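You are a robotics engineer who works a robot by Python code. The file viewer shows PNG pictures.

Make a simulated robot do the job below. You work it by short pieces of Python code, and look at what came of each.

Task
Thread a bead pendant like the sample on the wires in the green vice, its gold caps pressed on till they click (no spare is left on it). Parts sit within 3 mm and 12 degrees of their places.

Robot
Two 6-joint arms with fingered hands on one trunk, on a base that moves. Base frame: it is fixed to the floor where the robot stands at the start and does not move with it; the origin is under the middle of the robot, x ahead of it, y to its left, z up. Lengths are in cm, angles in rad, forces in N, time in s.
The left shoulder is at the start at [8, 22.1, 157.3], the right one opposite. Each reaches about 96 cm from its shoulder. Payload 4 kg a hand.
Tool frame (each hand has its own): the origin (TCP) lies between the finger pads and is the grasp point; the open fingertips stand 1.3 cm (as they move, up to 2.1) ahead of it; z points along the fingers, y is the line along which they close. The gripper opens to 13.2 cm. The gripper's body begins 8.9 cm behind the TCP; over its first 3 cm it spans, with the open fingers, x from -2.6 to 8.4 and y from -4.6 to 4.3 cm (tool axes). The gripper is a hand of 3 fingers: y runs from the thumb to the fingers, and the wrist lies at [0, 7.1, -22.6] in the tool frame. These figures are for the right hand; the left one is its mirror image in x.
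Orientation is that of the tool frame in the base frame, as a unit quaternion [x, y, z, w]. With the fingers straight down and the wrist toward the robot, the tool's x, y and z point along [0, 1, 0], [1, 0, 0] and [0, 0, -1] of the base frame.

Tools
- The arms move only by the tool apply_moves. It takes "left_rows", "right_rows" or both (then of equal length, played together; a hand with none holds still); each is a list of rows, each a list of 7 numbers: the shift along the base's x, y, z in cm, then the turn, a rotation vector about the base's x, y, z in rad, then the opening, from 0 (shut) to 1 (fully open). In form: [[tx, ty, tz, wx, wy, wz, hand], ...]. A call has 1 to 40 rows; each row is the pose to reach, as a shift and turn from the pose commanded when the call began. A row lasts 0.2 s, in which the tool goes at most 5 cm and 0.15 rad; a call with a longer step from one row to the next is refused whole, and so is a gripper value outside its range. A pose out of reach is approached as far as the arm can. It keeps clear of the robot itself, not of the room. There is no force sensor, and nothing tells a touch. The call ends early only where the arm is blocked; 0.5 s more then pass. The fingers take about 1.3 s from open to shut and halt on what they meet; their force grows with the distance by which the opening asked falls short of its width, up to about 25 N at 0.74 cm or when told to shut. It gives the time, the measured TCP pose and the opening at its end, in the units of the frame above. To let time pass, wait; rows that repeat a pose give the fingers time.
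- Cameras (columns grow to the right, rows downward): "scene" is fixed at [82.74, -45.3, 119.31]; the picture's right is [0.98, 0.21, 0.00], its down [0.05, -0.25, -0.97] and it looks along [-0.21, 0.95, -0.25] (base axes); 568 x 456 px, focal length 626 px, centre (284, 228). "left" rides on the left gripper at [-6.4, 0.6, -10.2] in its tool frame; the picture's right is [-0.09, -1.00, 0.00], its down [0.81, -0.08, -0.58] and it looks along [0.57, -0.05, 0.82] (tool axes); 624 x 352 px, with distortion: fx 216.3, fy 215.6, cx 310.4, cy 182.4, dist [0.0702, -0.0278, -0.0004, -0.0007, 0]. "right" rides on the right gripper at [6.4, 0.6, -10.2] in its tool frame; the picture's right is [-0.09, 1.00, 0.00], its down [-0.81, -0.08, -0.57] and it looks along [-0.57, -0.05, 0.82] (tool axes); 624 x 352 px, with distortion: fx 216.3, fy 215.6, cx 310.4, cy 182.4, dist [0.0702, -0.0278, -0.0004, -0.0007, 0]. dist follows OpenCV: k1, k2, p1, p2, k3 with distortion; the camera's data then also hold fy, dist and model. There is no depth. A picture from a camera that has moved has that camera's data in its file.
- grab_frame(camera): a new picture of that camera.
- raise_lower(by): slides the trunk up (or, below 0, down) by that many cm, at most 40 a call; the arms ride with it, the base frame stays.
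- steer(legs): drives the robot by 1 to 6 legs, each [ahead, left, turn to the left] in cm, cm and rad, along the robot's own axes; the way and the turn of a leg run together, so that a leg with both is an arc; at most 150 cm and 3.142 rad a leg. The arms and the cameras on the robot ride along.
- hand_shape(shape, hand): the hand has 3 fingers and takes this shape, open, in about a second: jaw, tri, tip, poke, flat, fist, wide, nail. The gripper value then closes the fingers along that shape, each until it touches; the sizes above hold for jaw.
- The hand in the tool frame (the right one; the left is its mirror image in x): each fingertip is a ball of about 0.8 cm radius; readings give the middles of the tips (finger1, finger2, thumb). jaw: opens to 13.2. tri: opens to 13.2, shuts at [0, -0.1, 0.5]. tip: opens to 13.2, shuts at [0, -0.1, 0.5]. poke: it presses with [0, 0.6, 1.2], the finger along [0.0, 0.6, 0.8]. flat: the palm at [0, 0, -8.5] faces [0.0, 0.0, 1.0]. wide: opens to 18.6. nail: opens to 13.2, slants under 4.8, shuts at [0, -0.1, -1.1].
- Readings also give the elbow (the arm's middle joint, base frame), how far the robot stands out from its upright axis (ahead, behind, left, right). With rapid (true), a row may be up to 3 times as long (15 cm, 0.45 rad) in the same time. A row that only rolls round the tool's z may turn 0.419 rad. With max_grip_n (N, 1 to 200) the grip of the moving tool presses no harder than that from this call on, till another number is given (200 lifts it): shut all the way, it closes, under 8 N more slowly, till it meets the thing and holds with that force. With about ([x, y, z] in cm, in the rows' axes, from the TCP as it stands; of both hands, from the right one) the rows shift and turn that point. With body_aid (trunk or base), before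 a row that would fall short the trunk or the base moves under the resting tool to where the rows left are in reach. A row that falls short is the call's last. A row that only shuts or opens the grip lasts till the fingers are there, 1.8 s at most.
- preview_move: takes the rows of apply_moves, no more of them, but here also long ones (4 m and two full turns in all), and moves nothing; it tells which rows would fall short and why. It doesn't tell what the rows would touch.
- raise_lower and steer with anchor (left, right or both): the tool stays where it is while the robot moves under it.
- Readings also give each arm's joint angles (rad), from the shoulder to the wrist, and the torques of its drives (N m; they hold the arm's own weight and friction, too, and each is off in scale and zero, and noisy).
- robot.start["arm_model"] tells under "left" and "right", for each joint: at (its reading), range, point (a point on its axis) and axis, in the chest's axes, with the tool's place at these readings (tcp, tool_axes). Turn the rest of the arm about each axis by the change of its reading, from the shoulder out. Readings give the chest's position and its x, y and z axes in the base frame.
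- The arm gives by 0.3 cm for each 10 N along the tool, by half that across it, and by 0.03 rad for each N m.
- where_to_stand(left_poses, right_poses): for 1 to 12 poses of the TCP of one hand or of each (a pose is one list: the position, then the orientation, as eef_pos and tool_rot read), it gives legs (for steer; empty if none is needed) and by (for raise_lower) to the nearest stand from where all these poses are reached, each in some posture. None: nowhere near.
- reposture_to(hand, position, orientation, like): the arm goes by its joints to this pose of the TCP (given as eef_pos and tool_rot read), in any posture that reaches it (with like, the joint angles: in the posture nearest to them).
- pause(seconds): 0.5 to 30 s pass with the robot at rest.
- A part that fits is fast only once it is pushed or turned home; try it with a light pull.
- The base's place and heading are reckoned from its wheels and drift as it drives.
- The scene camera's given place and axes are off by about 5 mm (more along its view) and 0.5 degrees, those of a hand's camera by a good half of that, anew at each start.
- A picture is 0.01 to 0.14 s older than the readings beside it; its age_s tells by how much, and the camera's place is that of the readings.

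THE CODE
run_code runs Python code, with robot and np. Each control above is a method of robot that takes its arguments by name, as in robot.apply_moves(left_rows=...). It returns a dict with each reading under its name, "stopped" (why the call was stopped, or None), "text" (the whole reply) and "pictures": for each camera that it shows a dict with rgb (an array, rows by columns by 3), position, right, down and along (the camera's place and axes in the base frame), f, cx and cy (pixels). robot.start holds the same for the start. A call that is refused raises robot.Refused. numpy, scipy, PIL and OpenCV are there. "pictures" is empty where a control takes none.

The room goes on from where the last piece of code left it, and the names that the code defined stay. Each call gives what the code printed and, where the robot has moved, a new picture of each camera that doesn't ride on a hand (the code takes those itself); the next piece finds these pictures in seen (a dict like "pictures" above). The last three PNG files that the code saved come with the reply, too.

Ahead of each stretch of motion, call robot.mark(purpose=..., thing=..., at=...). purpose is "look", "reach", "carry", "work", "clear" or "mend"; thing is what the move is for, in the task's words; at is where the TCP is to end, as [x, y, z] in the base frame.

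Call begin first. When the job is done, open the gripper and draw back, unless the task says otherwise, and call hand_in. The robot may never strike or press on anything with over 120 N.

Request:
begin()

```text
The code runs in /workdir/runs/start0.
t: 0.0
left_eef_pos: [25.43, 74.1, 103.99]
left_tool_rot: [0.707, 0.707, -0.001, 0.0]
left_finger_gap: 13.18
left_shape: jaw
left_fingertips: [[-1.19, 7.38, 0.56], [1.19, 7.4, 0.43], [-0.04, -7.53, 0.46]]
left_joint angles: [1.134, 0.545, 0.0, 1.122, -0.668, -1.922, -1.29]
left_joint torques: [-0.26, 19.31, 0.84, 7.29, -0.31, -0.18, 0.19]
left_elbow: [17.64, 42.6, 127.03]
right_eef_pos: [56.33, 7.58, 101.6]
right_tool_rot: [0.707, 0.707, -0.002, 0.0]
right_finger_gap: 13.21
right_shape: jaw
right_fingertips: [[1.19, 7.38, 0.54], [-1.19, 7.37, 0.45], [-0.01, -7.55, 0.38]]
right_joint angles: [-0.49, 0.789, 0.0, 0.62, 0.342, -2.019, 0.541]
right_joint torques: [-0.98, 22.87, 0.36, 6.3, 0.19, -0.33, -0.07]
right_elbow: [33.85, -8.26, 134.02]
trunk travel left (down, up): [-82.6, 1.4]
robot x, y, heading: [-0.2, -0.04, 0.0]
stands out: [69.9, 29.0, 78.9, 31.4]
chest position: [0.41, 0.32, 157.31]
chest axes: [[1.0, 0.0, -0.0025], [0.0, 1.0, -0.0022], [0.0025, 0.0022, 1.0]]
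at 0 s; pictures: scene
```

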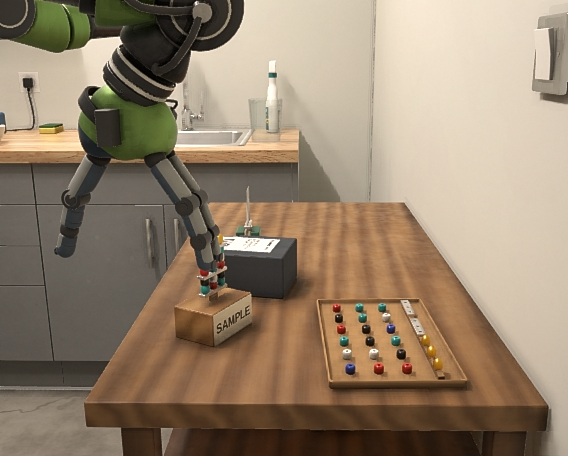

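```python
from PIL import Image
import cv2, json
print(robot.start.keys())
print(robot.start['arm_model'])
def save(p,name,scale=1,crop=None):
    a=p['rgb'] if isinstance(p,dict) else p
    if crop: a=a[crop[1]:crop[3],crop[0]:crop[2]]
    a=cv2.resize(np.asarray(a),None,fx=scale,fy=scale,interpolation=cv2.INTER_CUBIC)
    Image.fromarray(a).save(name)
def grab(c):
    r=robot.grab_frame(camera=c); return r['pictures'][c]
S0=grab('scene');L0=grab('left');R0=grab('right')
for p in (S0,L0,R0): print({k:v for k,v in p.items() if k!='rgb'})
save(S0,'s.png',4,(150,170,490,410))
save(L0,'l.png',2);save(R0,'r.png',2)
```

```text
dict_keys(['stopped', 'text', 't', 'left_eef_pos', 'left_tool_rot', 'left_finger_gap', 'left_shape', 'left_fingertips', 'left_joint angles', 'left_joint torques', 'left_elbow', 'right_eef_pos', 'right_tool_rot', 'right_finger_gap', 'right_shape', 'right_fingertips', 'right_joint angles', 'right_joint torques', 'right_elbow', 'trunk travel left (down, up)', 'robot x, y, heading', 'stands out', 'chest position', 'chest axes', 'pictures', 'arm_model'])
{'left': {'at': [1.13464, 0.54524, 0.0, 1.1226, -0.66811, -1.92143, -1.2891], 'range': [[-1.8675, 1.8675], [-1.15192, 2.16421], [0.0, 0.0], [0.03491, 2.56563], [-2.86234, 2.86234], [-2.00713, 2.00713], [-3.00197, 3.00197]], 'point': [[7.58, 21.71, 10.44], [7.6, 21.73, 0.08], [10.09, 27.04, -9.52], [17.27, 42.37, -29.94], [22.03, 52.58, -32.62], [31.81, 73.55, -30.29], [27.33, 73.57, -35.67]], 'axis': [[-0.0025, -0.0022, 1.0], [0.9063, -0.4225, 0.0013], [0.0, 0.0, 0.0], [0.9063, -0.4225, 0.0013], [-0.4203, -0.9019, -0.1001], [0.7385, -0.2759, -0.6153], [0.6396, -0.0026, 0.7687]], 'slides': [False, False, False, False, False, False, False], 'tcp': [24.83, 73.63, -52.88], 'tool_axes': [[-0.0001, 1.0, 0.0034],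 [1.0, 0.0, 0.0042], [0.0042, 0.0034, -1.0]]}, 'right': {'at': [-0.49044, 0.78819, 0.0, 0.62012, 0.34296, -2.01987, 0.54175], 'range': [[-1.8675, 1.8675], [-1.15192, 2.16421], [0.0, 0.0], [0.03491, 2.56563], [-2.86234, 2.86234], [-2.00713, 2.00713], [-3.00197, 3.00197]], 'point': [[7.58, -22.46, 10.34], [7.6, -22.44, -0.02], [14.66, -18.66, -7.92], [33.48, -8.6, -23.67], [42.48, -3.79, -29.16], [62.74, 7.03, -32.84], [58.26, 7.04, -38.22]], 'axis': [[0.0025, 0.0022, -1.0], [0.4709, -0.8822, -0.0008], [0.0, 0.0, 0.0], [0.4709, -0.8822, -0.0008], [0.8709, 0.4651, -0.1586], [0.3964, -0.8557, -0.3327], [-0.6398, 0.0025, -0.7685]], 'slides': [False, False, False, False, False, False, False], 'tcp': [55.75, 7.1, -55.43], 'tool_axes': [[-0.0001, 1.0, 0.0033], [1.0, 0.0, 0.0039], [0.0039, 0.0033, -1.0]]}}
{'position': array([ 82.74, -45.3 , 119.31]), 'right': array([0.9772, 0.2121, 0.    ]), 'down': array([ 0.0539, -0.2482, -0.9672]), 'along': array([-0.2052,  0.9452, -0.254 ]), 'f': 626.4, 'cx': 284.0, 'cy': 228.0, 'age_s': 0.102}
{'position': array([ 26.  ,  67.43, 114.25]), 'right': array([-0.9957, -0.0925,  0.0022]), 'down': array([-0.0744,  0.8146,  0.5753]), 'along': array([-0.055 ,  0.5726, -0.818 ]), 'f': 216.3, 'cx': 310.4, 'cy': 182.4, 'fy': 215.6, 'dist': array([ 0.0702, -0.0278, -0.0004, -0.0007,  0.    ]), 'model': 'radial', 'age_s': 0.028}
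{'position': array([ 56.91,  13.9 , 111.84]), 'right': array([ 9.956e-01, -9.410e-02, -9.000e-04]), 'down': array([-0.0763, -0.8133,  0.5767]), 'along': array([-0.055, -0.574, -0.817]), 'f': 216.3, 'cx': 310.4, 'cy': 182.4, 'fy': 215.6, 'dist': array([ 0.0702, -0.0278, -0.0004, -0.0007,  0.    ]), 'model': 'radial', 'age_s': 0.05}
at 0 s; pictures: s.png, l.png, r.png
```

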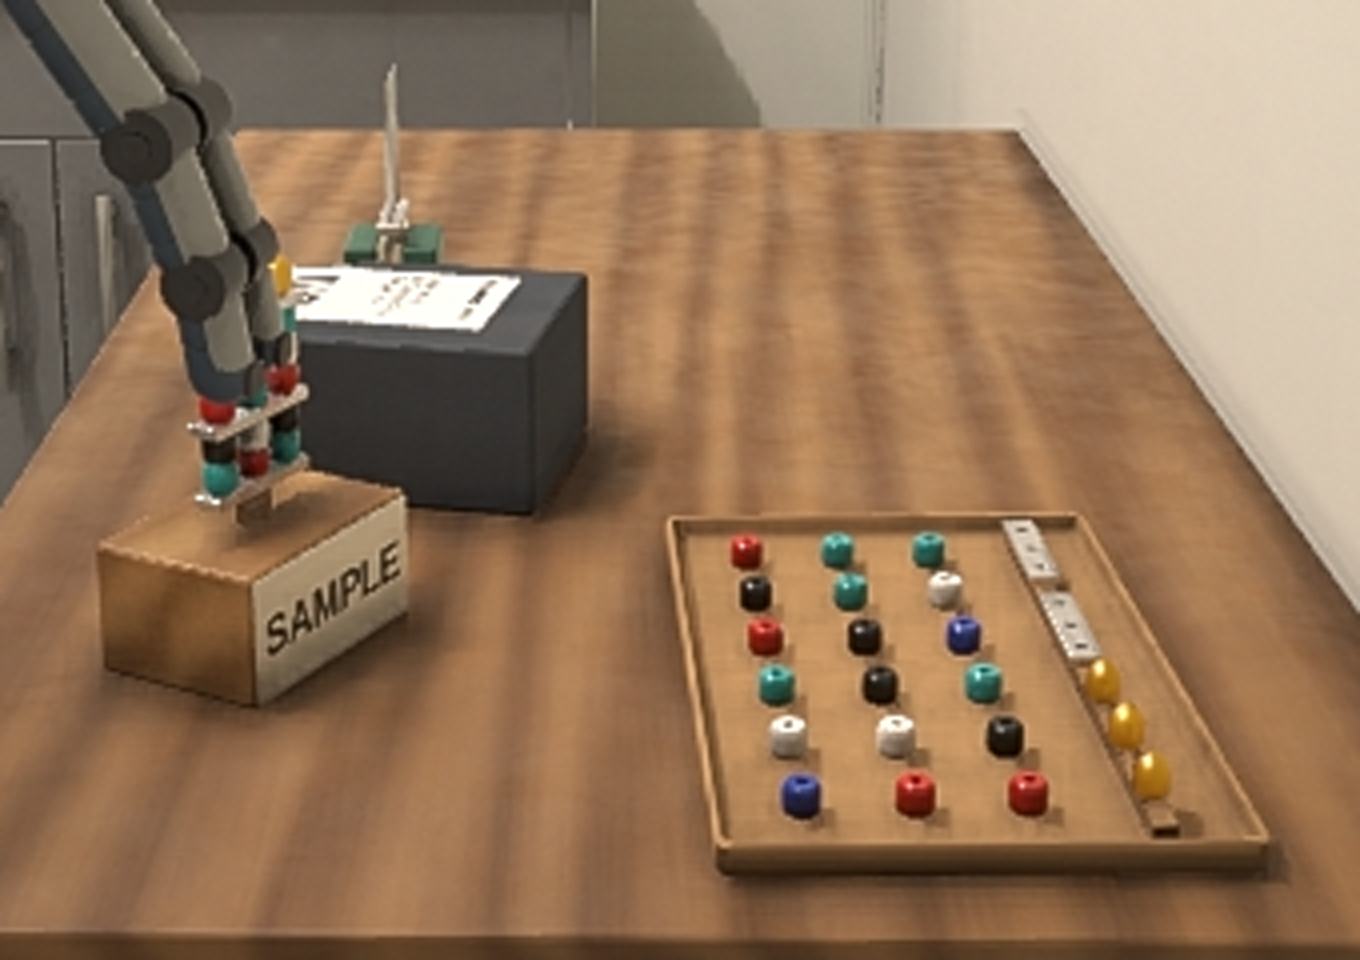

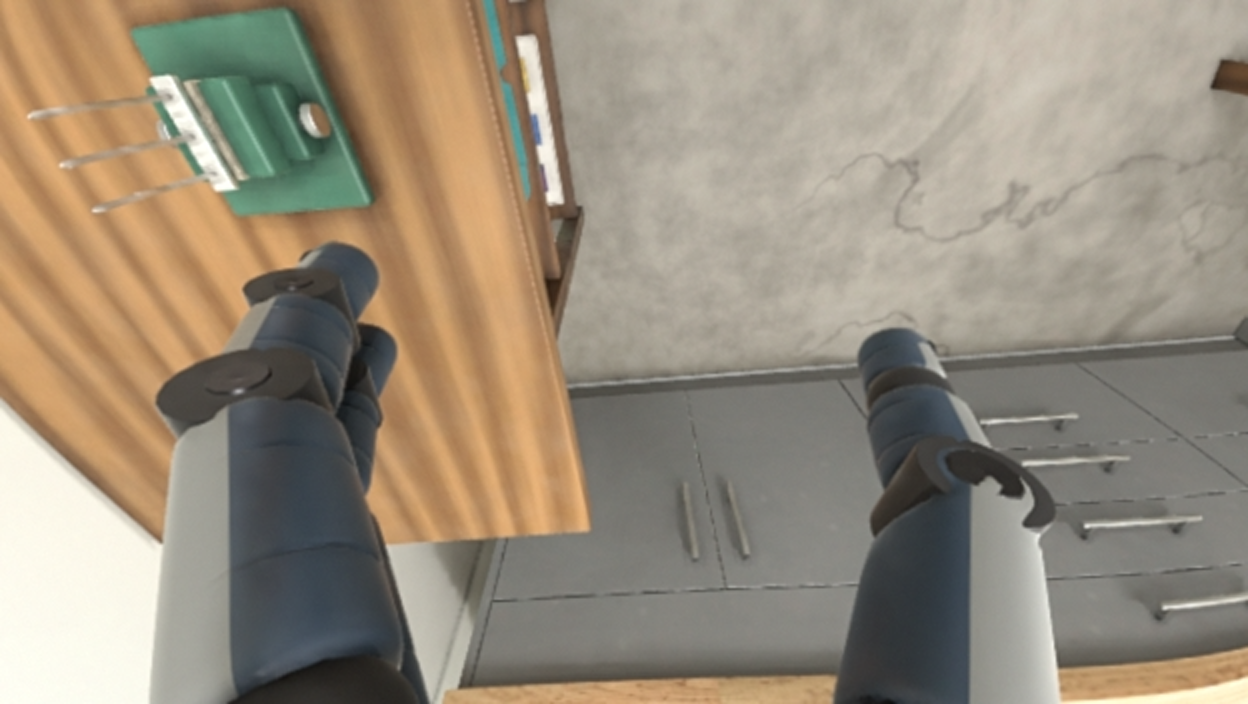

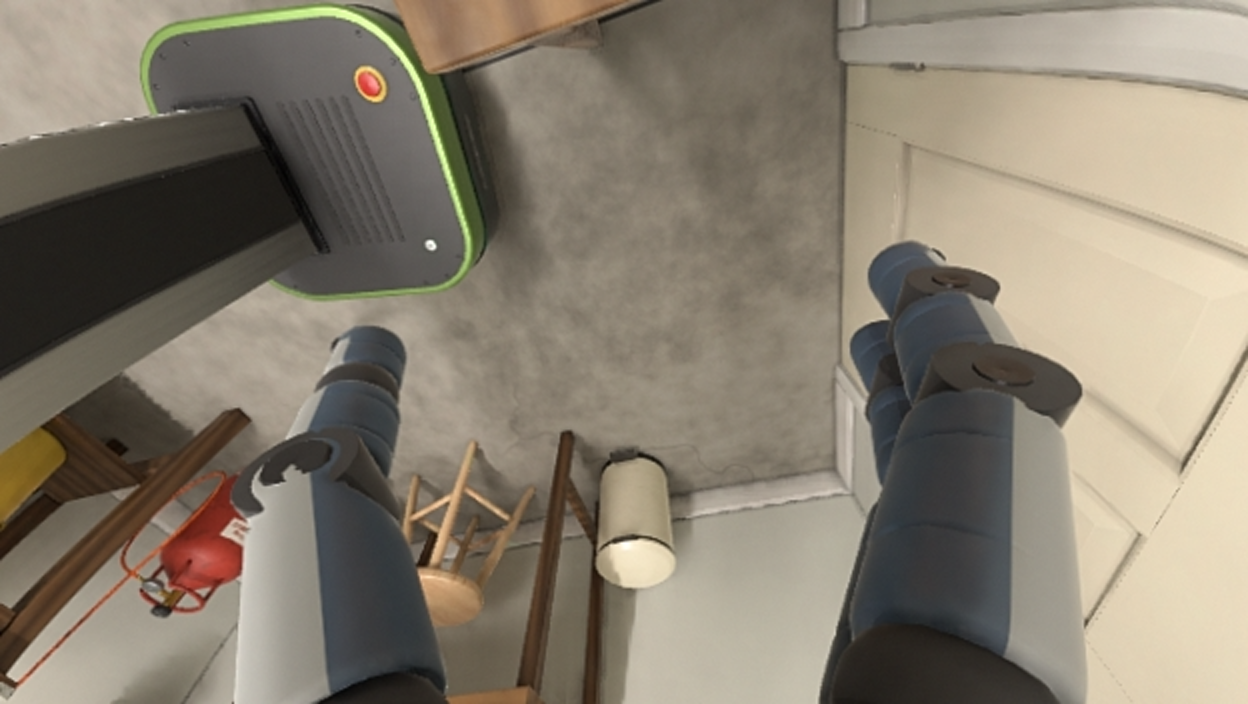

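```python
from scipy.spatial.transform import Rotation as Rot
np.set_printoptions(precision=3,suppress=True,linewidth=150)
def KD(p):
    K=np.array([[p['f'],0,p['cx']],[0,p.get('fy',p['f']),p['cy']],[0,0,1.]])
    return K,np.array(p.get('dist',np.zeros(5)),float)
def CR(p): return np.array([p['right'],p['down'],p['along']],float)
def ray(p,u,v):
    K,D=KD(p)
    n=cv2.undistortPointsIter(np.array([[[u,v]]],float),K,D,None,None,(3,100,1e-9))[0,0]
    d=CR(p).T@np.array([n[0],n[1],1]);return np.array(p['position'],float),d/np.linalg.norm(d)
def proj(p,X):
    K,D=KD(p);X=np.atleast_2d(np.array(X,float))
    c=(X-p['position'])@CR(p).T
    uv,_=cv2.projectPoints(c,np.zeros(3),np.zeros(3),K,D);uv=uv[:,0]
    return uv[0] if len(uv)==1 else uv
def onz(p,u,v,z):
    o,d=ray(p,u,v);return o+d*(z-o[2])/d[2]
def tri(obs):
    A=np.zeros((3,3));b=np.zeros(3);rs=[ray(*o) for o in obs]
    for o,d in rs:
        M=np.eye(3)-np.outer(d,d);A+=M;b+=M@o
    X=np.linalg.solve(A,b)
    return X,[round(float(np.linalg.norm(np.cross(X-o,d))),3) for o,d in rs]
save(S0,'s.png',10,(190,175,310,305))
save(L0,'l.png',6,(0,0,210,120))
# table far-left corner
print(tri([(S0,150+237/4,170+130/4),(L0,589/2,531/2)]))
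for u,v in [(30,116),(62,165),(94,210)]:
    print(tri([(S0,150+392/4,170+66/4),(L0,u/2,v/2)]))
```

```text
(array([ 25.801, 116.745,  81.552]), [0.557, 0.557])
(array([49.364, 71.902, 95.069]), [0.989, 0.989])
(array([48.997, 73.715, 94.855]), [0.797, 0.797])
(array([48.625, 75.524, 94.642]), [0.608, 0.608])
at 0 s; pictures: s.png, l.png
```

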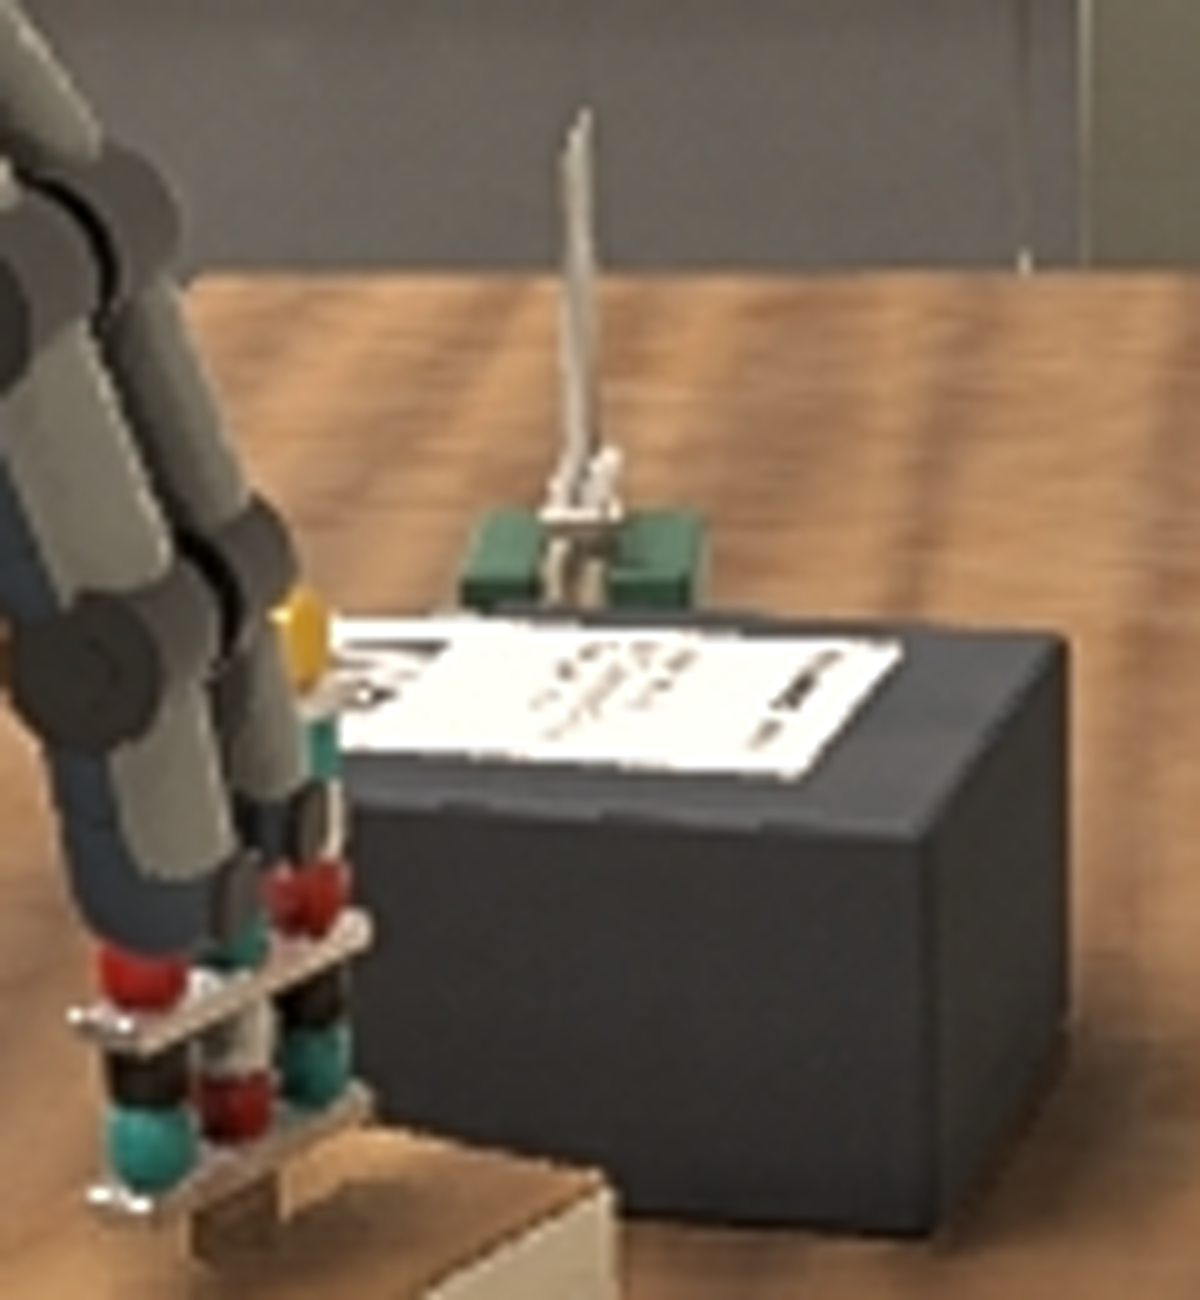

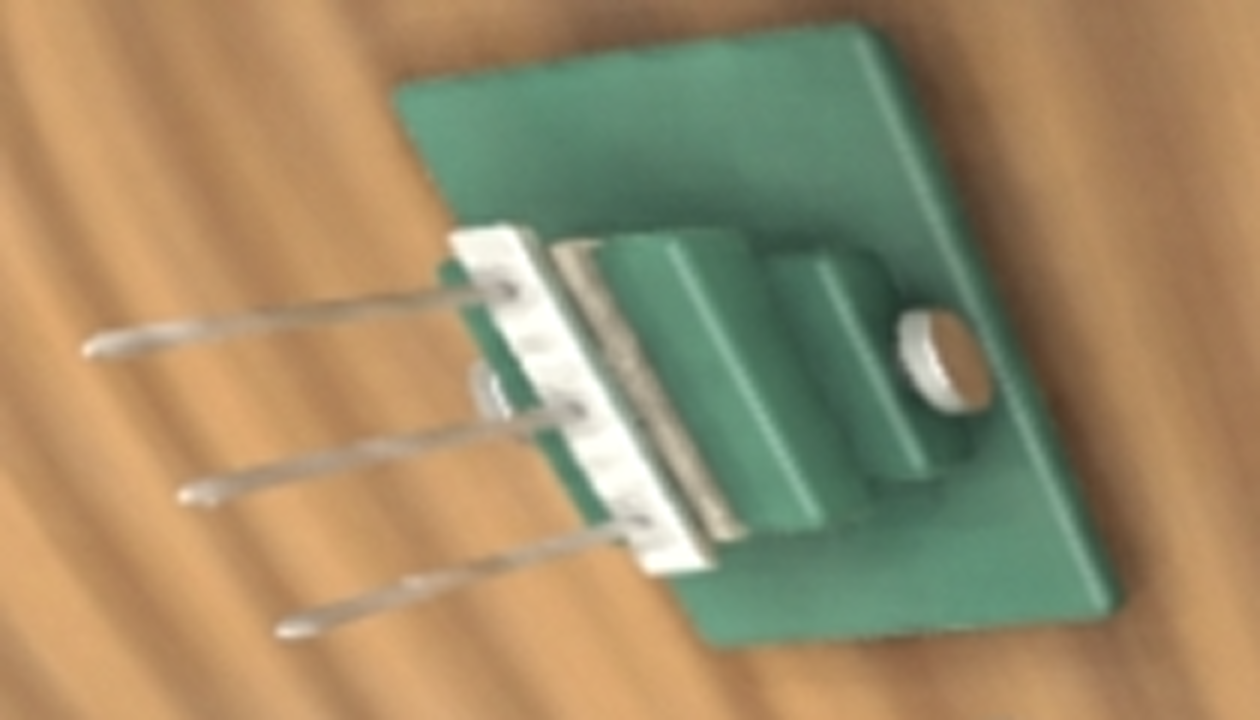

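```python
for z in (81.5,83):
    print('z',z)
    for n,(u,v) in dict(tabNL=(85,403),tabNR=(549,404),tabFL=(209,202),tabFR=(405,202),trayNL=(330,388),trayNR=(467,387),trayFL=(317,304),sampleFront=(214,346),sampleL=(176,337),sampleR=(252,324),boxN=(283,298),boxR=(297,279),b11=(350,372),b31=(407,372),b16=(336,310),b36=(382,310)).items():
        print(n,onz(S0,u,v,z))
    print('L',[onz(L0,u/6,v/6,z) for u,v in [(1120,605),(880,30)]],onz(L0,589/2,531/2,z),onz(L0,470/2,0,z))
    print('R',onz(R0,425/2,70/2,z),onz(R0,650/2,0,z),onz(R0,395/2,0,z))
print(tri([(S0,85,403),(R0,425/2,70/2)]))
```

```text
z 81.5
tabNL [46.634 13.013 81.5  ]
tabNR [98.802 24.112 81.5  ]
tabFL [ 25.378 119.145  81.5  ]
tabFR [ 79.438 130.879  81.5  ]
trayNL [73.709 22.418 81.5  ]
trayNR [89.853 26.168 81.5  ]
trayFL [67.754 49.01  81.5  ]
sampleFront [56.368 30.523 81.5  ]
sampleL [50.123 32.186 81.5  ]
sampleR [59.535 38.956 81.5  ]
boxN [61.778 50.469 81.5  ]
boxR [62.226 60.307 81.5  ]
b11 [75.608 26.97  81.5  ]
b31 [82.666 28.502 81.5  ]
b16 [71.115 47.117 81.5  ]
b36 [78.244 48.665 81.5  ]
L [array([42.732, 77.725, 81.5  ]), array([44.63 , 67.399, 81.5  ])] [ 25.397 116.146  81.5  ] [34.63  65.914 81.5  ]
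R [45.767 14.015 81.5  ] [58.622 15.885 81.5  ] [45.31  17.041 81.5  ]
z 83
tabNL [48.066 10.7   83.   ]
tabNR [98.165 21.359 83.   ]
tabFL [ 27.654 112.621  83.   ]
tabFR [ 79.569 123.89   83.   ]
trayNL [74.068 19.731 83.   ]
trayNR [89.571 23.333 83.   ]
trayFL [68.349 45.269 83.   ]
sampleFront [57.414 27.515 83.   ]
sampleL [51.417 29.112 83.   ]
sampleR [60.455 35.613 83.   ]
boxN [62.61 46.67 83.  ]
boxR [63.04  56.117 83.   ]
b11 [75.891 24.103 83.   ]
b31 [82.669 25.574 83.   ]
b16 [71.576 43.451 83.   ]
b36 [78.422 44.937 83.   ]
L [array([41.966, 77.253, 83.   ]), array([43.777, 67.4  , 83.   ])] [ 25.424 113.914  83.   ] [34.235 65.984 83.   ]
R [46.318 14.01  83.   ] [58.538 15.787 83.   ] [45.883 16.886 83.   ]
(array([45.734, 14.09 , 80.824]), [0.214, 0.214])
at 0 s; pictures: none, as the robot has not moved
```

```python
for z in (20,25,30,35):
    print(z,[onz(R0,u/2,v/2,z)[:2].round(1).tolist() for u,v in [(250,12),(400,50),(440,130),(478,220),(380,296),(148,100)]])
print('base foot',[onz(R0,u/2,v/2,3)[:2].round(1).tolist() for u,v in [(470,100),(497,210)]])
print('cabinet foot',[onz(L0,u/2,v/2,0)[:2].round(1).tolist() for u,v in [(600,385),(900,362),(1230,335)]])
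print('counter edge',[onz(L0,u/2,v/2,90)[:2].round(1).tolist() for u,v in [(450,690),(800,678),(1230,655)]])
print('furn',onz(L0,1213/2,88/2,0))
print('door',onz(R0,840/2,60/2,0),onz(R0,835/2,360/2,0))
for z in (15,25,35,45): print('shelf',z,onz(L0,575/2,205/2,z),onz(L0,545/2,5/2,z),onz(L0,582/2,210/2,0))
save(L0,'l.png',4,(200,0,400,220))
save(R0,'r.png',4,(50,0,350,170))
save(S0,'s.png',2)
```

```text
20 [[-1.8, 24.0], [20.0, 17.2], [22.6, 5.3], [24.7, -11.1], [-2.4, -26.2], [-26.6, 14.0]]
25 [[1.4, 23.4], [22.1, 17.0], [24.5, 5.8], [26.4, -9.7], [0.8, -24.0], [-22.1, 14.0]]
30 [[4.6, 22.9], [24.1, 16.9], [26.3, 6.3], [28.2, -8.4], [4.0, -21.8], [-17.5, 14.0]]
35 [[7.8, 22.3], [26.1, 16.7], [28.2, 6.7], [29.9, -7.0], [7.3, -19.6], [-13.0, 14.0]]
base foot [[24.4, 8.6], [24.0, -13.8]]
cabinet foot [[24.5, 156.3], [-69.2, 138.4], [-162.8, 120.0]]
counter edge [[42.4, 140.4], [-3.8, 132.6], [-58.9, 123.4]]
furn [-104.869   61.136    0.   ]
door [101.675   7.883   0.   ] [115.554 -69.072   0.   ]
shelf 15 [33.382 94.763 15.   ] [39.39  62.173 15.   ] [32.685 99.949 -0.   ]
shelf 25 [32.638 92.009 25.   ] [38.041 62.703 25.   ] [32.685 99.949 -0.   ]
shelf 35 [31.895 89.255 35.   ] [36.692 63.233 35.   ] [32.685 99.949 -0.   ]
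shelf 45 [31.151 86.501 45.   ] [35.343 63.762 45.   ] [32.685 99.949 -0.   ]
at 0 s; pictures: l.png, r.png, s.png
```

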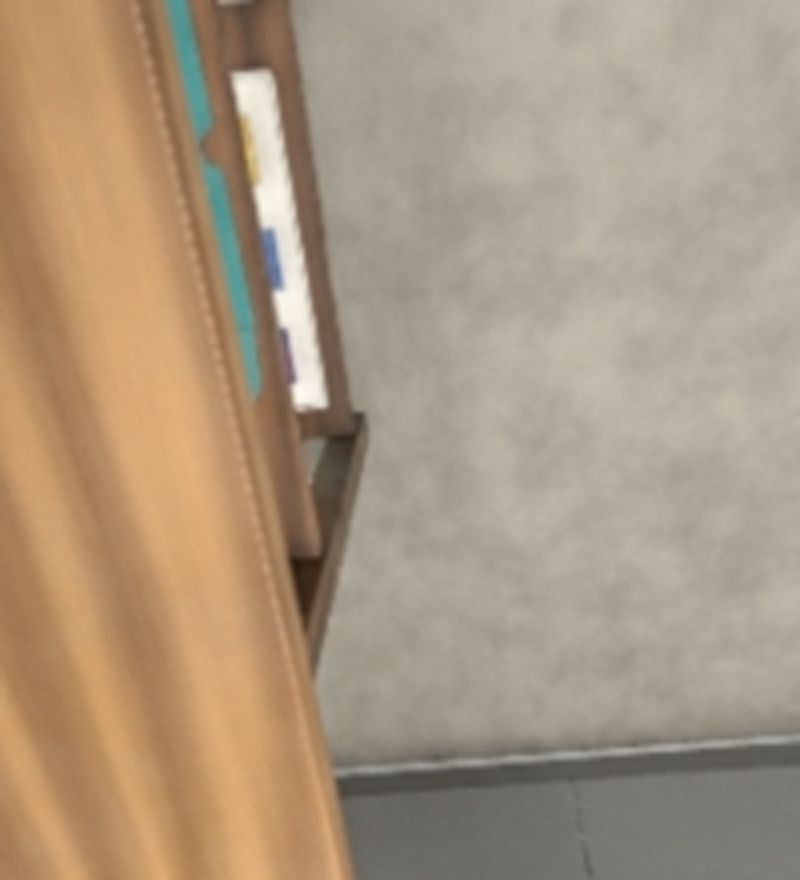

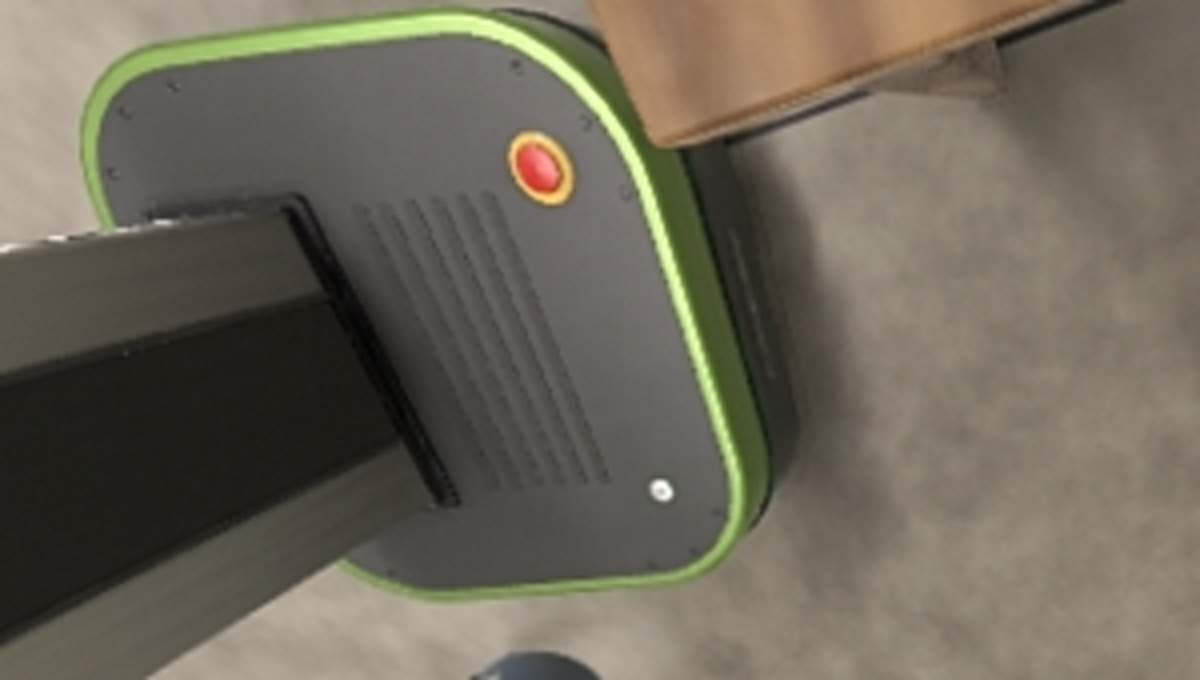

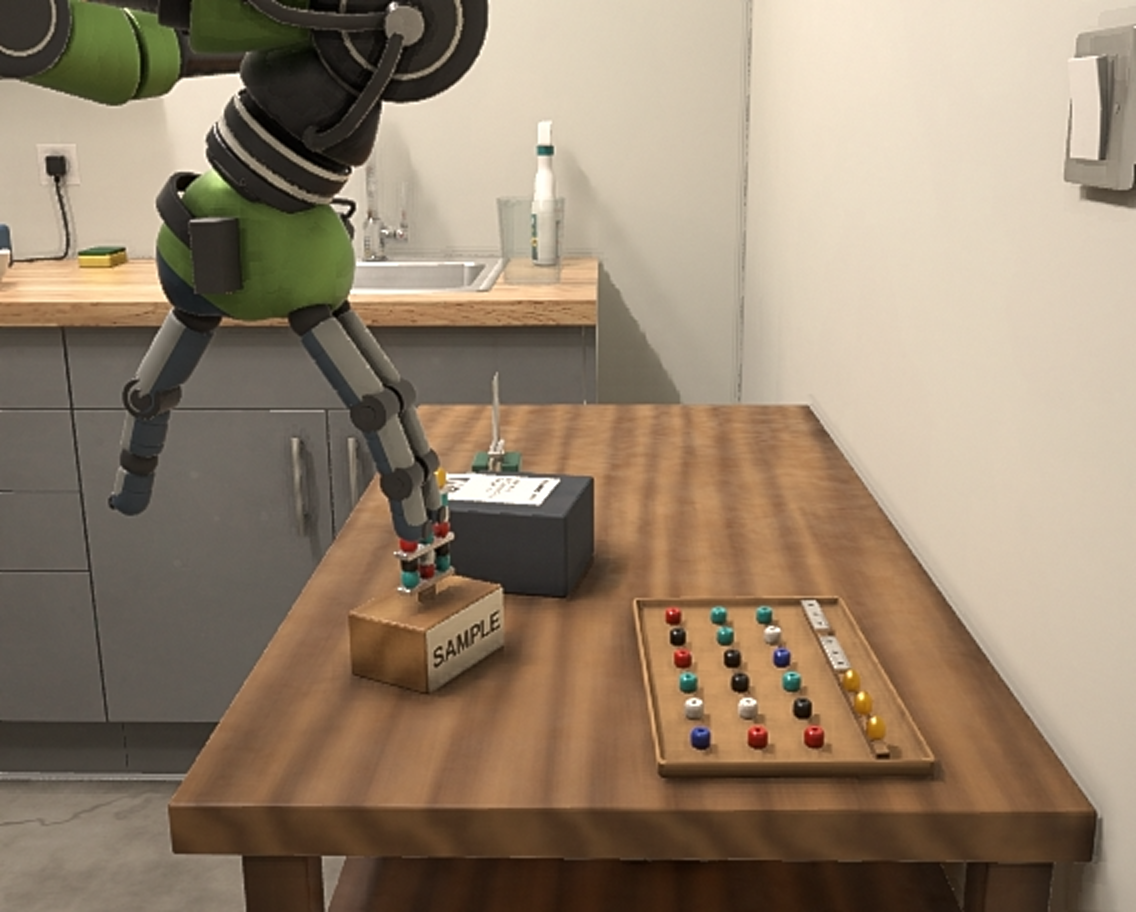

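```python
from scipy.optimize import least_squares
AM=robot.start['arm_model']
def fk(side,q):
    m=AM[side];R=np.eye(3);t=np.zeros(3);pts=[]
    for i in range(7):
        a=np.array(m['axis'][i]);p=np.array(m['point'][i])
        pts.append(R@p+t)
        if np.linalg.norm(a)<.5: continue
        Ri=Rot.from_rotvec(a/np.linalg.norm(a)*(q[i]-m['at'][i])).as_matrix()
        t=t+R@(p-Ri@p);R=R@Ri
    return R@np.array(m['tcp'])+t,R@np.array(m['tool_axes']).T,pts
IDX=[0,1,3,4,5,6]
def ik(side,P,Rm,q0):
    rg=np.array(AM[side]['range'])[IDX]
    def f(x):
        q=np.zeros(7);q[IDX]=x;p,R,_=fk(side,q)
        return np.r_[(p-P)/20,Rot.from_matrix(R@Rm.T).as_rotvec()]
    r=least_squares(f,np.clip(np.array(q0)[IDX],rg[:,0]+1e-3,rg[:,1]-1e-3),bounds=(rg[:,0],rg[:,1]),max_nfev=60)
    q=np.zeros(7);q[IDX]=r.x
    return q,np.linalg.norm(r.fun),np.min(np.minimum(r.x-rg[:,0],rg[:,1]-r.x))
def Rz(a): return Rot.from_euler('z',a).as_matrix()
RD=np.array([[0,1,0],[1,0,0],[0,0,-1.]]).T
TH=0.21;TO=np.array([45.8,14.0,0])
def T2B(p): return TO+Rz(TH)@np.array(p,float)
def B2T(p): return Rz(-TH)@(np.array(p,float)-TO)
for n,(u,v) in dict(b11=(350,372),b31=(407,372),b16=(336,310),b36=(382,310),cap=(438,368),bar=(407,309),sample=(214,346)).items(): print(n,B2T(onz(S0,u,v,81.3)))
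print('vice',B2T([49,73.7,94.8]))
tg=dict(b11=(32,6.5,82),b16=(32,27.5,82),cap=(44,8,83),bar=(43,27,82),wire=(15.5,57.5,96),wirelow=(15.5,57.5,89),wirehi=(15.5,57.5,100))
for yaw,q0 in ((np.pi,[0,.3,0,1.,0,0,0]),(0,[0,.8,0,.6,0,-1.9,0])):
  for by in (40,50,60):
    for hz in (120,130,140,157):
        out=[]
        for n,p in tg.items():
            P=np.array(p)-np.array([-30,by,hz])
            q,e,m=ik('right',P,Rz(yaw)@RD,q0);out.append(f"{n}:{'X' if e>1e-3 else round(m,2)}")
        print(round(yaw,1),by,hz,out)
```

```text
b11 [31.9    6.853 81.3  ]
b31 [39.161  6.88  81.3  ]
b16 [31.704 27.604 81.3  ]
b36 [39.038 27.631 81.3  ]
cap [43.363  7.98  81.3  ]
bar [43.101 28.067 81.3  ]
sample [13.727 14.379 81.3  ]
vice [15.575 57.721 94.8  ]
3.1 40 120 ['b11:0.05', 'b16:X', 'cap:0.01', 'bar:X', 'wire:0.05', 'wirelow:0.18', 'wirehi:X']
3.1 40 130 ['b11:0.09', 'b16:X', 'cap:0.04', 'bar:X', 'wire:0.24', 'wirelow:0.25', 'wirehi:0.16']
3.1 40 140 ['b11:0.14', 'b16:X', 'cap:0.09', 'bar:X', 'wire:0.25', 'wirelow:0.26', 'wirehi:0.26']
3.1 40 157 ['b11:0.44', 'b16:0.12', 'cap:X', 'bar:X', 'wire:0.31', 'wirelow:0.39', 'wirehi:0.29']
3.1 50 120 ['b11:0.21', 'b16:X', 'cap:0.17', 'bar:X', 'wire:X', 'wirelow:0.12', 'wirehi:X']
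3.1 50 130 ['b11:0.28', 'b16:X', 'cap:0.23', 'bar:X', 'wire:0.19', 'wirelow:0.19', 'wirehi:0.1']
3.1 50 140 ['b11:0.37', 'b16:X', 'cap:0.36', 'bar:X', 'wire:0.18', 'wirelow:0.19', 'wirehi:0.19']
3.1 50 157 ['b11:X', 'b16:X', 'cap:X', 'bar:X', 'wire:0.23', 'wirelow:0.3', 'wirehi:0.21']
3.1 60 120 ['b11:0.37', 'b16:0.03', 'cap:0.34', 'bar:0.03', 'wire:X', 'wirelow:0.09', 'wirehi:X']
3.1 60 130 ['b11:0.46', 'b16:0.07', 'cap:0.45', 'bar:0.06', 'wire:0.09', 'wirelow:0.08', 'wirehi:0.06']
3.1 60 140 ['b11:0.59', 'b16:0.11', 'cap:X', 'bar:0.12', 'wire:0.08', 'wirelow:0.09', 'wirehi:0.08']
3.1 60 157 ['b11:X', 'b16:0.4', 'cap:X', 'bar:X', 'wire:0.13', 'wirelow:0.19', 'wirehi:0.11']
0 40 120 ['b11:X', 'b16:X', 'cap:X', 'bar:X', 'wire:X', 'wirelow:X', 'wirehi:X']
0 40 130 ['b11:X', 'b16:X', 'cap:X', 'bar:X', 'wire:X', 'wirelow:X', 'wirehi:X']
0 40 140 ['b11:0.06', 'b16:0.03', 'cap:X', 'bar:X', 'wire:X', 'wirelow:X', 'wirehi:X']
0 40 157 ['b11:X', 'b16:X', 'cap:X', 'bar:X', 'wire:0.21', 'wirelow:X', 'wirehi:0.04']
0 50 120 ['b11:X', 'b16:X', 'cap:X', 'bar:X', 'wire:X', 'wirelow:X', 'wirehi:X']
0 50 130 ['b11:X', 'b16:X', 'cap:X', 'bar:X', 'wire:X', 'wirelow:X', 'wirehi:X']
0 50 140 ['b11:X', 'b16:X', 'cap:X', 'bar:X', 'wire:X', 'wirelow:X', 'wirehi:X']
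0 50 157 ['b11:X', 'b16:X', 'cap:X', 'bar:X', 'wire:X', 'wirelow:0.22', 'wirehi:X']
0 60 120 ['b11:X', 'b16:X', 'cap:X', 'bar:X', 'wire:X', 'wirelow:X', 'wirehi:X']
0 60 130 ['b11:X', 'b16:X', 'cap:X', 'bar:X', 'wire:X', 'wirelow:X', 'wirehi:X']
0 60 140 ['b11:X', 'b16:0.04', 'cap:X', 'bar:X', 'wire:X', 'wirelow:X', 'wirehi:X']
0 60 157 ['b11:X', 'b16:X', 'cap:X', 'bar:X', 'wire:X', 'wirelow:0.03', 'wirehi:X']
at 0 s; pictures: none, as the robot has not moved
```

```python
rng=np.random.default_rng(0)
def allik(side,P,Rm,n=14):
    rg=np.array(AM[side]['range']);sol=[]
    for k in range(n):
        q0=rg[:,0]+(rg[:,1]-rg[:,0])*rng.random(7);q0[0]=0;q0[1]=.4;q0[3]=1
        q,e,m=ik(side,P,Rm,q0)
        if e<1e-3 and not any(np.abs(q-s).max()<.05 for s in sol): sol.append(q)
    return sol
for yaw in (np.pi,np.pi*.75,np.pi/2,-np.pi/2,-np.pi*.75):
    print('yaw',round(yaw,2))
    for n in ('b11','bar','wire'):
        P=np.array(tg[n])-np.array([-30,48,135])
        print('  ',n,[s[IDX].round(2).tolist() for s in allik('right',P,Rz(yaw)@RD)])
```

```text
yaw 3.14
   b11 [[0.38, 0.36, 1.42, 0.27, -1.13, 2.72]]
   bar []
   wire [[-0.8, 0.31, 1.92, -0.48, -1.69, -2.53], [-0.8, 0.31, 1.92, 2.66, 1.69, 0.61]]
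yaw 2.36
   b11 [[0.28, 0.37, 1.4, 2.79, 1.16, 0.54], [0.28, 0.37, 1.4, -0.35, -1.16, -2.6]]
   bar [[-0.11, 0.68, 0.9, -0.58, -1.16, -2.13], [-0.11, 0.68, 0.9, 2.56, 1.16, 1.01]]
   wire []
yaw 1.57
   b11 [[0.22, 0.5, 1.2, 2.46, 1.53, 1.32], [0.22, 0.5, 1.2, -0.68, -1.53, -1.82]]
   bar []
   wire []
yaw -1.57
   b11 [[0.45, 0.66, 0.93, -2.49, 1.87, -1.91], [0.45, 0.66, 0.92, 0.65, -1.87, 1.23]]
   bar []
   wire [[-0.58, 0.33, 1.89, -2.56, 1.76, -0.74], [-0.58, 0.33, 1.89, 0.58, -1.76, 2.4]]
yaw -2.36
   b11 [[0.45, 0.47, 1.24, 0.65, -1.48, 1.92], [0.46, 0.47, 1.24, -2.49, 1.48, -1.22]]
   bar [[0.06, 0.67, 0.91, 0.56, -1.14, 2.17], [0.06, 0.67, 0.91, -2.59, 1.14, -0.97]]
   wire []
at 0 s; pictures: none, as the robot has not moved
```

```python
tg2=dict(b11=((32,6.5,82),2.6),b31=((39,6.5,82),2.6),b16=((32,27.5,82),2.6),cap=((43.5,7,83),2.6),bar1=((43.3,20,82.5),np.pi),bar2=((43.3,27,82.5),np.pi),wire=((15.5,57.5,96),np.pi),wirelow=((15.5,57.5,88),np.pi),wirehi=((15.5,59.5,100),np.pi),wire2=((15.5,57.5,96),2.8))
for by in (22,27,32,37):
    for hz in (130,138,146):
        out=[]
        for n,(p,yaw) in tg2.items():
            P=np.array(p)-np.array([-30,by,hz])
            q,e,m=ik('right',P,Rz(yaw)@RD,[-.3,.5,0,1.2,-.4,-1.3,-2.4]);out.append(f"{n}:{'X' if e>1e-3 else round(m,2)}"+(f"({q[3]:.1f},{q[5]:.2f},{q[6]:.2f})" if n in('bar1','wire') else ''))
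        print(by,hz,' '.join(out))
```

```text
22 130 b11:0.57 b31:0.59 b16:0.54 cap:0.62 bar1:0.25(1.0,-1.04,-2.76) bar2:0.4 wire:0.46(1.0,-1.55,-2.16) wirelow:0.61 wirehi:0.44 wire2:0.32
22 138 b11:0.67 b31:0.71 b16:0.72 cap:0.76 bar1:0.34(0.7,-0.78,-2.66) bar2:X wire:0.61(0.9,-1.39,-2.05) wirelow:0.51 wirehi:0.58 wire2:0.49
22 146 b11:0.81 b31:0.67 b16:0.52 cap:X bar1:X(0.2,-0.41,-2.40) bar2:X wire:0.51(0.5,-1.17,-1.88) wirelow:X wirehi:0.47 wire2:X
27 130 b11:0.48 b31:0.51 b16:0.54 cap:0.54 bar1:0.15(1.1,-1.07,-2.85) bar2:0.29 wire:0.37(1.3,-1.64,-2.27) wirelow:0.52 wirehi:0.33 wire2:0.22
27 138 b11:0.57 b31:0.61 b16:0.72 cap:0.66 bar1:0.21(0.8,-0.82,-2.79) bar2:0.4 wire:0.52(1.2,-1.49,-2.16) wirelow:0.7 wirehi:0.47 wire2:0.37
27 146 b11:0.7 b31:0.73 b16:0.77 cap:X bar1:X(0.2,-0.41,-2.56) bar2:X wire:0.7(1.0,-1.31,-2.04) wirelow:0.56 wirehi:0.64 wire2:0.55
32 130 b11:0.38 b31:0.42 b16:0.55 cap:0.45 bar1:0.06(1.1,-1.08,-2.95) bar2:0.19 wire:0.31(1.5,-1.70,-2.35) wirelow:0.46 wirehi:0.26 wire2:0.16
32 138 b11:0.47 b31:0.51 b16:0.74 cap:0.56 bar1:0.1(0.9,-0.85,-2.91) bar2:0.26 wire:0.46(1.4,-1.55,-2.25) wirelow:0.64 wirehi:0.4 wire2:0.3
32 146 b11:0.58 b31:0.67 b16:0.92 cap:X bar1:X(0.2,-0.40,-2.74) bar2:X wire:0.64(1.2,-1.37,-2.14) wirelow:0.83 wirehi:0.57 wire2:0.47
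37 130 b11:0.29 b31:0.33 b16:0.57 cap:0.37 bar1:X(1.2,-1.09,-3.00) bar2:0.09 wire:0.26(1.7,-1.75,-2.43) wirelow:0.42 wirehi:0.2 wire2:0.12
37 138 b11:0.36 b31:0.42 b16:0.76 cap:0.47 bar1:X(0.9,-0.86,-3.00) bar2:0.14 wire:0.42(1.6,-1.58,-2.33) wirelow:0.6 wirehi:0.36 wire2:0.27
37 146 b11:0.46 b31:0.56 b16:0.94 cap:X bar1:0.04(0.4,-0.49,-2.96) bar2:X wire:0.6(1.4,-1.41,-2.22) wirelow:0.79 wirehi:0.52 wire2:0.43
at 0 s; pictures: none, as the robot has not moved
```

```python
robot.mark(purpose='reach',thing='stand at the table for beads and vice',at=[64.5,52.4,101.6])
r=robot.steer(legs=[[14.6,31.9,0.21]])
print(r['text'])
S1=grab('scene');L1=grab('left');R1=grab('right')
save(S1,'s.png',10,(170,215,270,350));save(L1,'l.png',2);save(R1,'r.png',2)
```

```text
t: 3.0
left_eef_pos: [20.69, 110.73, 103.78]
left_tool_rot: [0.63, 0.777, -0.002, 0.001]
left_finger_gap: 13.18
left_shape: jaw
left_fingertips: [[-1.19, 7.38, 0.56], [1.19, 7.4, 0.43], [-0.04, -7.53, 0.46]]
left_joint angles: [1.134, 0.548, 0.0, 1.119, -0.668, -1.922, -1.29]
left_joint torques: [-0.31, 18.8, 0.39, 7.22, -0.49, -0.36, 0.09]
left_elbow: [19.32, 78.32, 127.27]
right_eef_pos: [64.53, 52.06, 101.47]
right_tool_rot: [0.63, 0.777, -0.003, 0.0]
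right_finger_gap: 13.21
right_shape: jaw
right_fingertips: [[1.19, 7.38, 0.54], [-1.19, 7.37, 0.45], [-0.01, -7.55, 0.38]]
right_joint angles: [-0.49, 0.792, 0.0, 0.613, 0.342, -2.018, 0.541]
right_joint torques: [-0.23, 22.51, 0.38, 6.23, 0.29, -0.39, 0.0]
right_elbow: [45.61, 31.45, 133.81]
trunk travel left (down, up): [-82.6, 1.4]
robot x, y, heading: [10.97, 32.89, 0.205]
stands out: [70.0, 29.0, 79.1, 31.3]
chest position: [11.28, 33.38, 157.25]
chest axes: [[0.9786, 0.2055, -0.0032], [-0.2055, 0.9786, -0.0033], [0.0024, 0.0039, 1.0]]
at 3 s; pictures: scene, s.png, l.png, r.png
```

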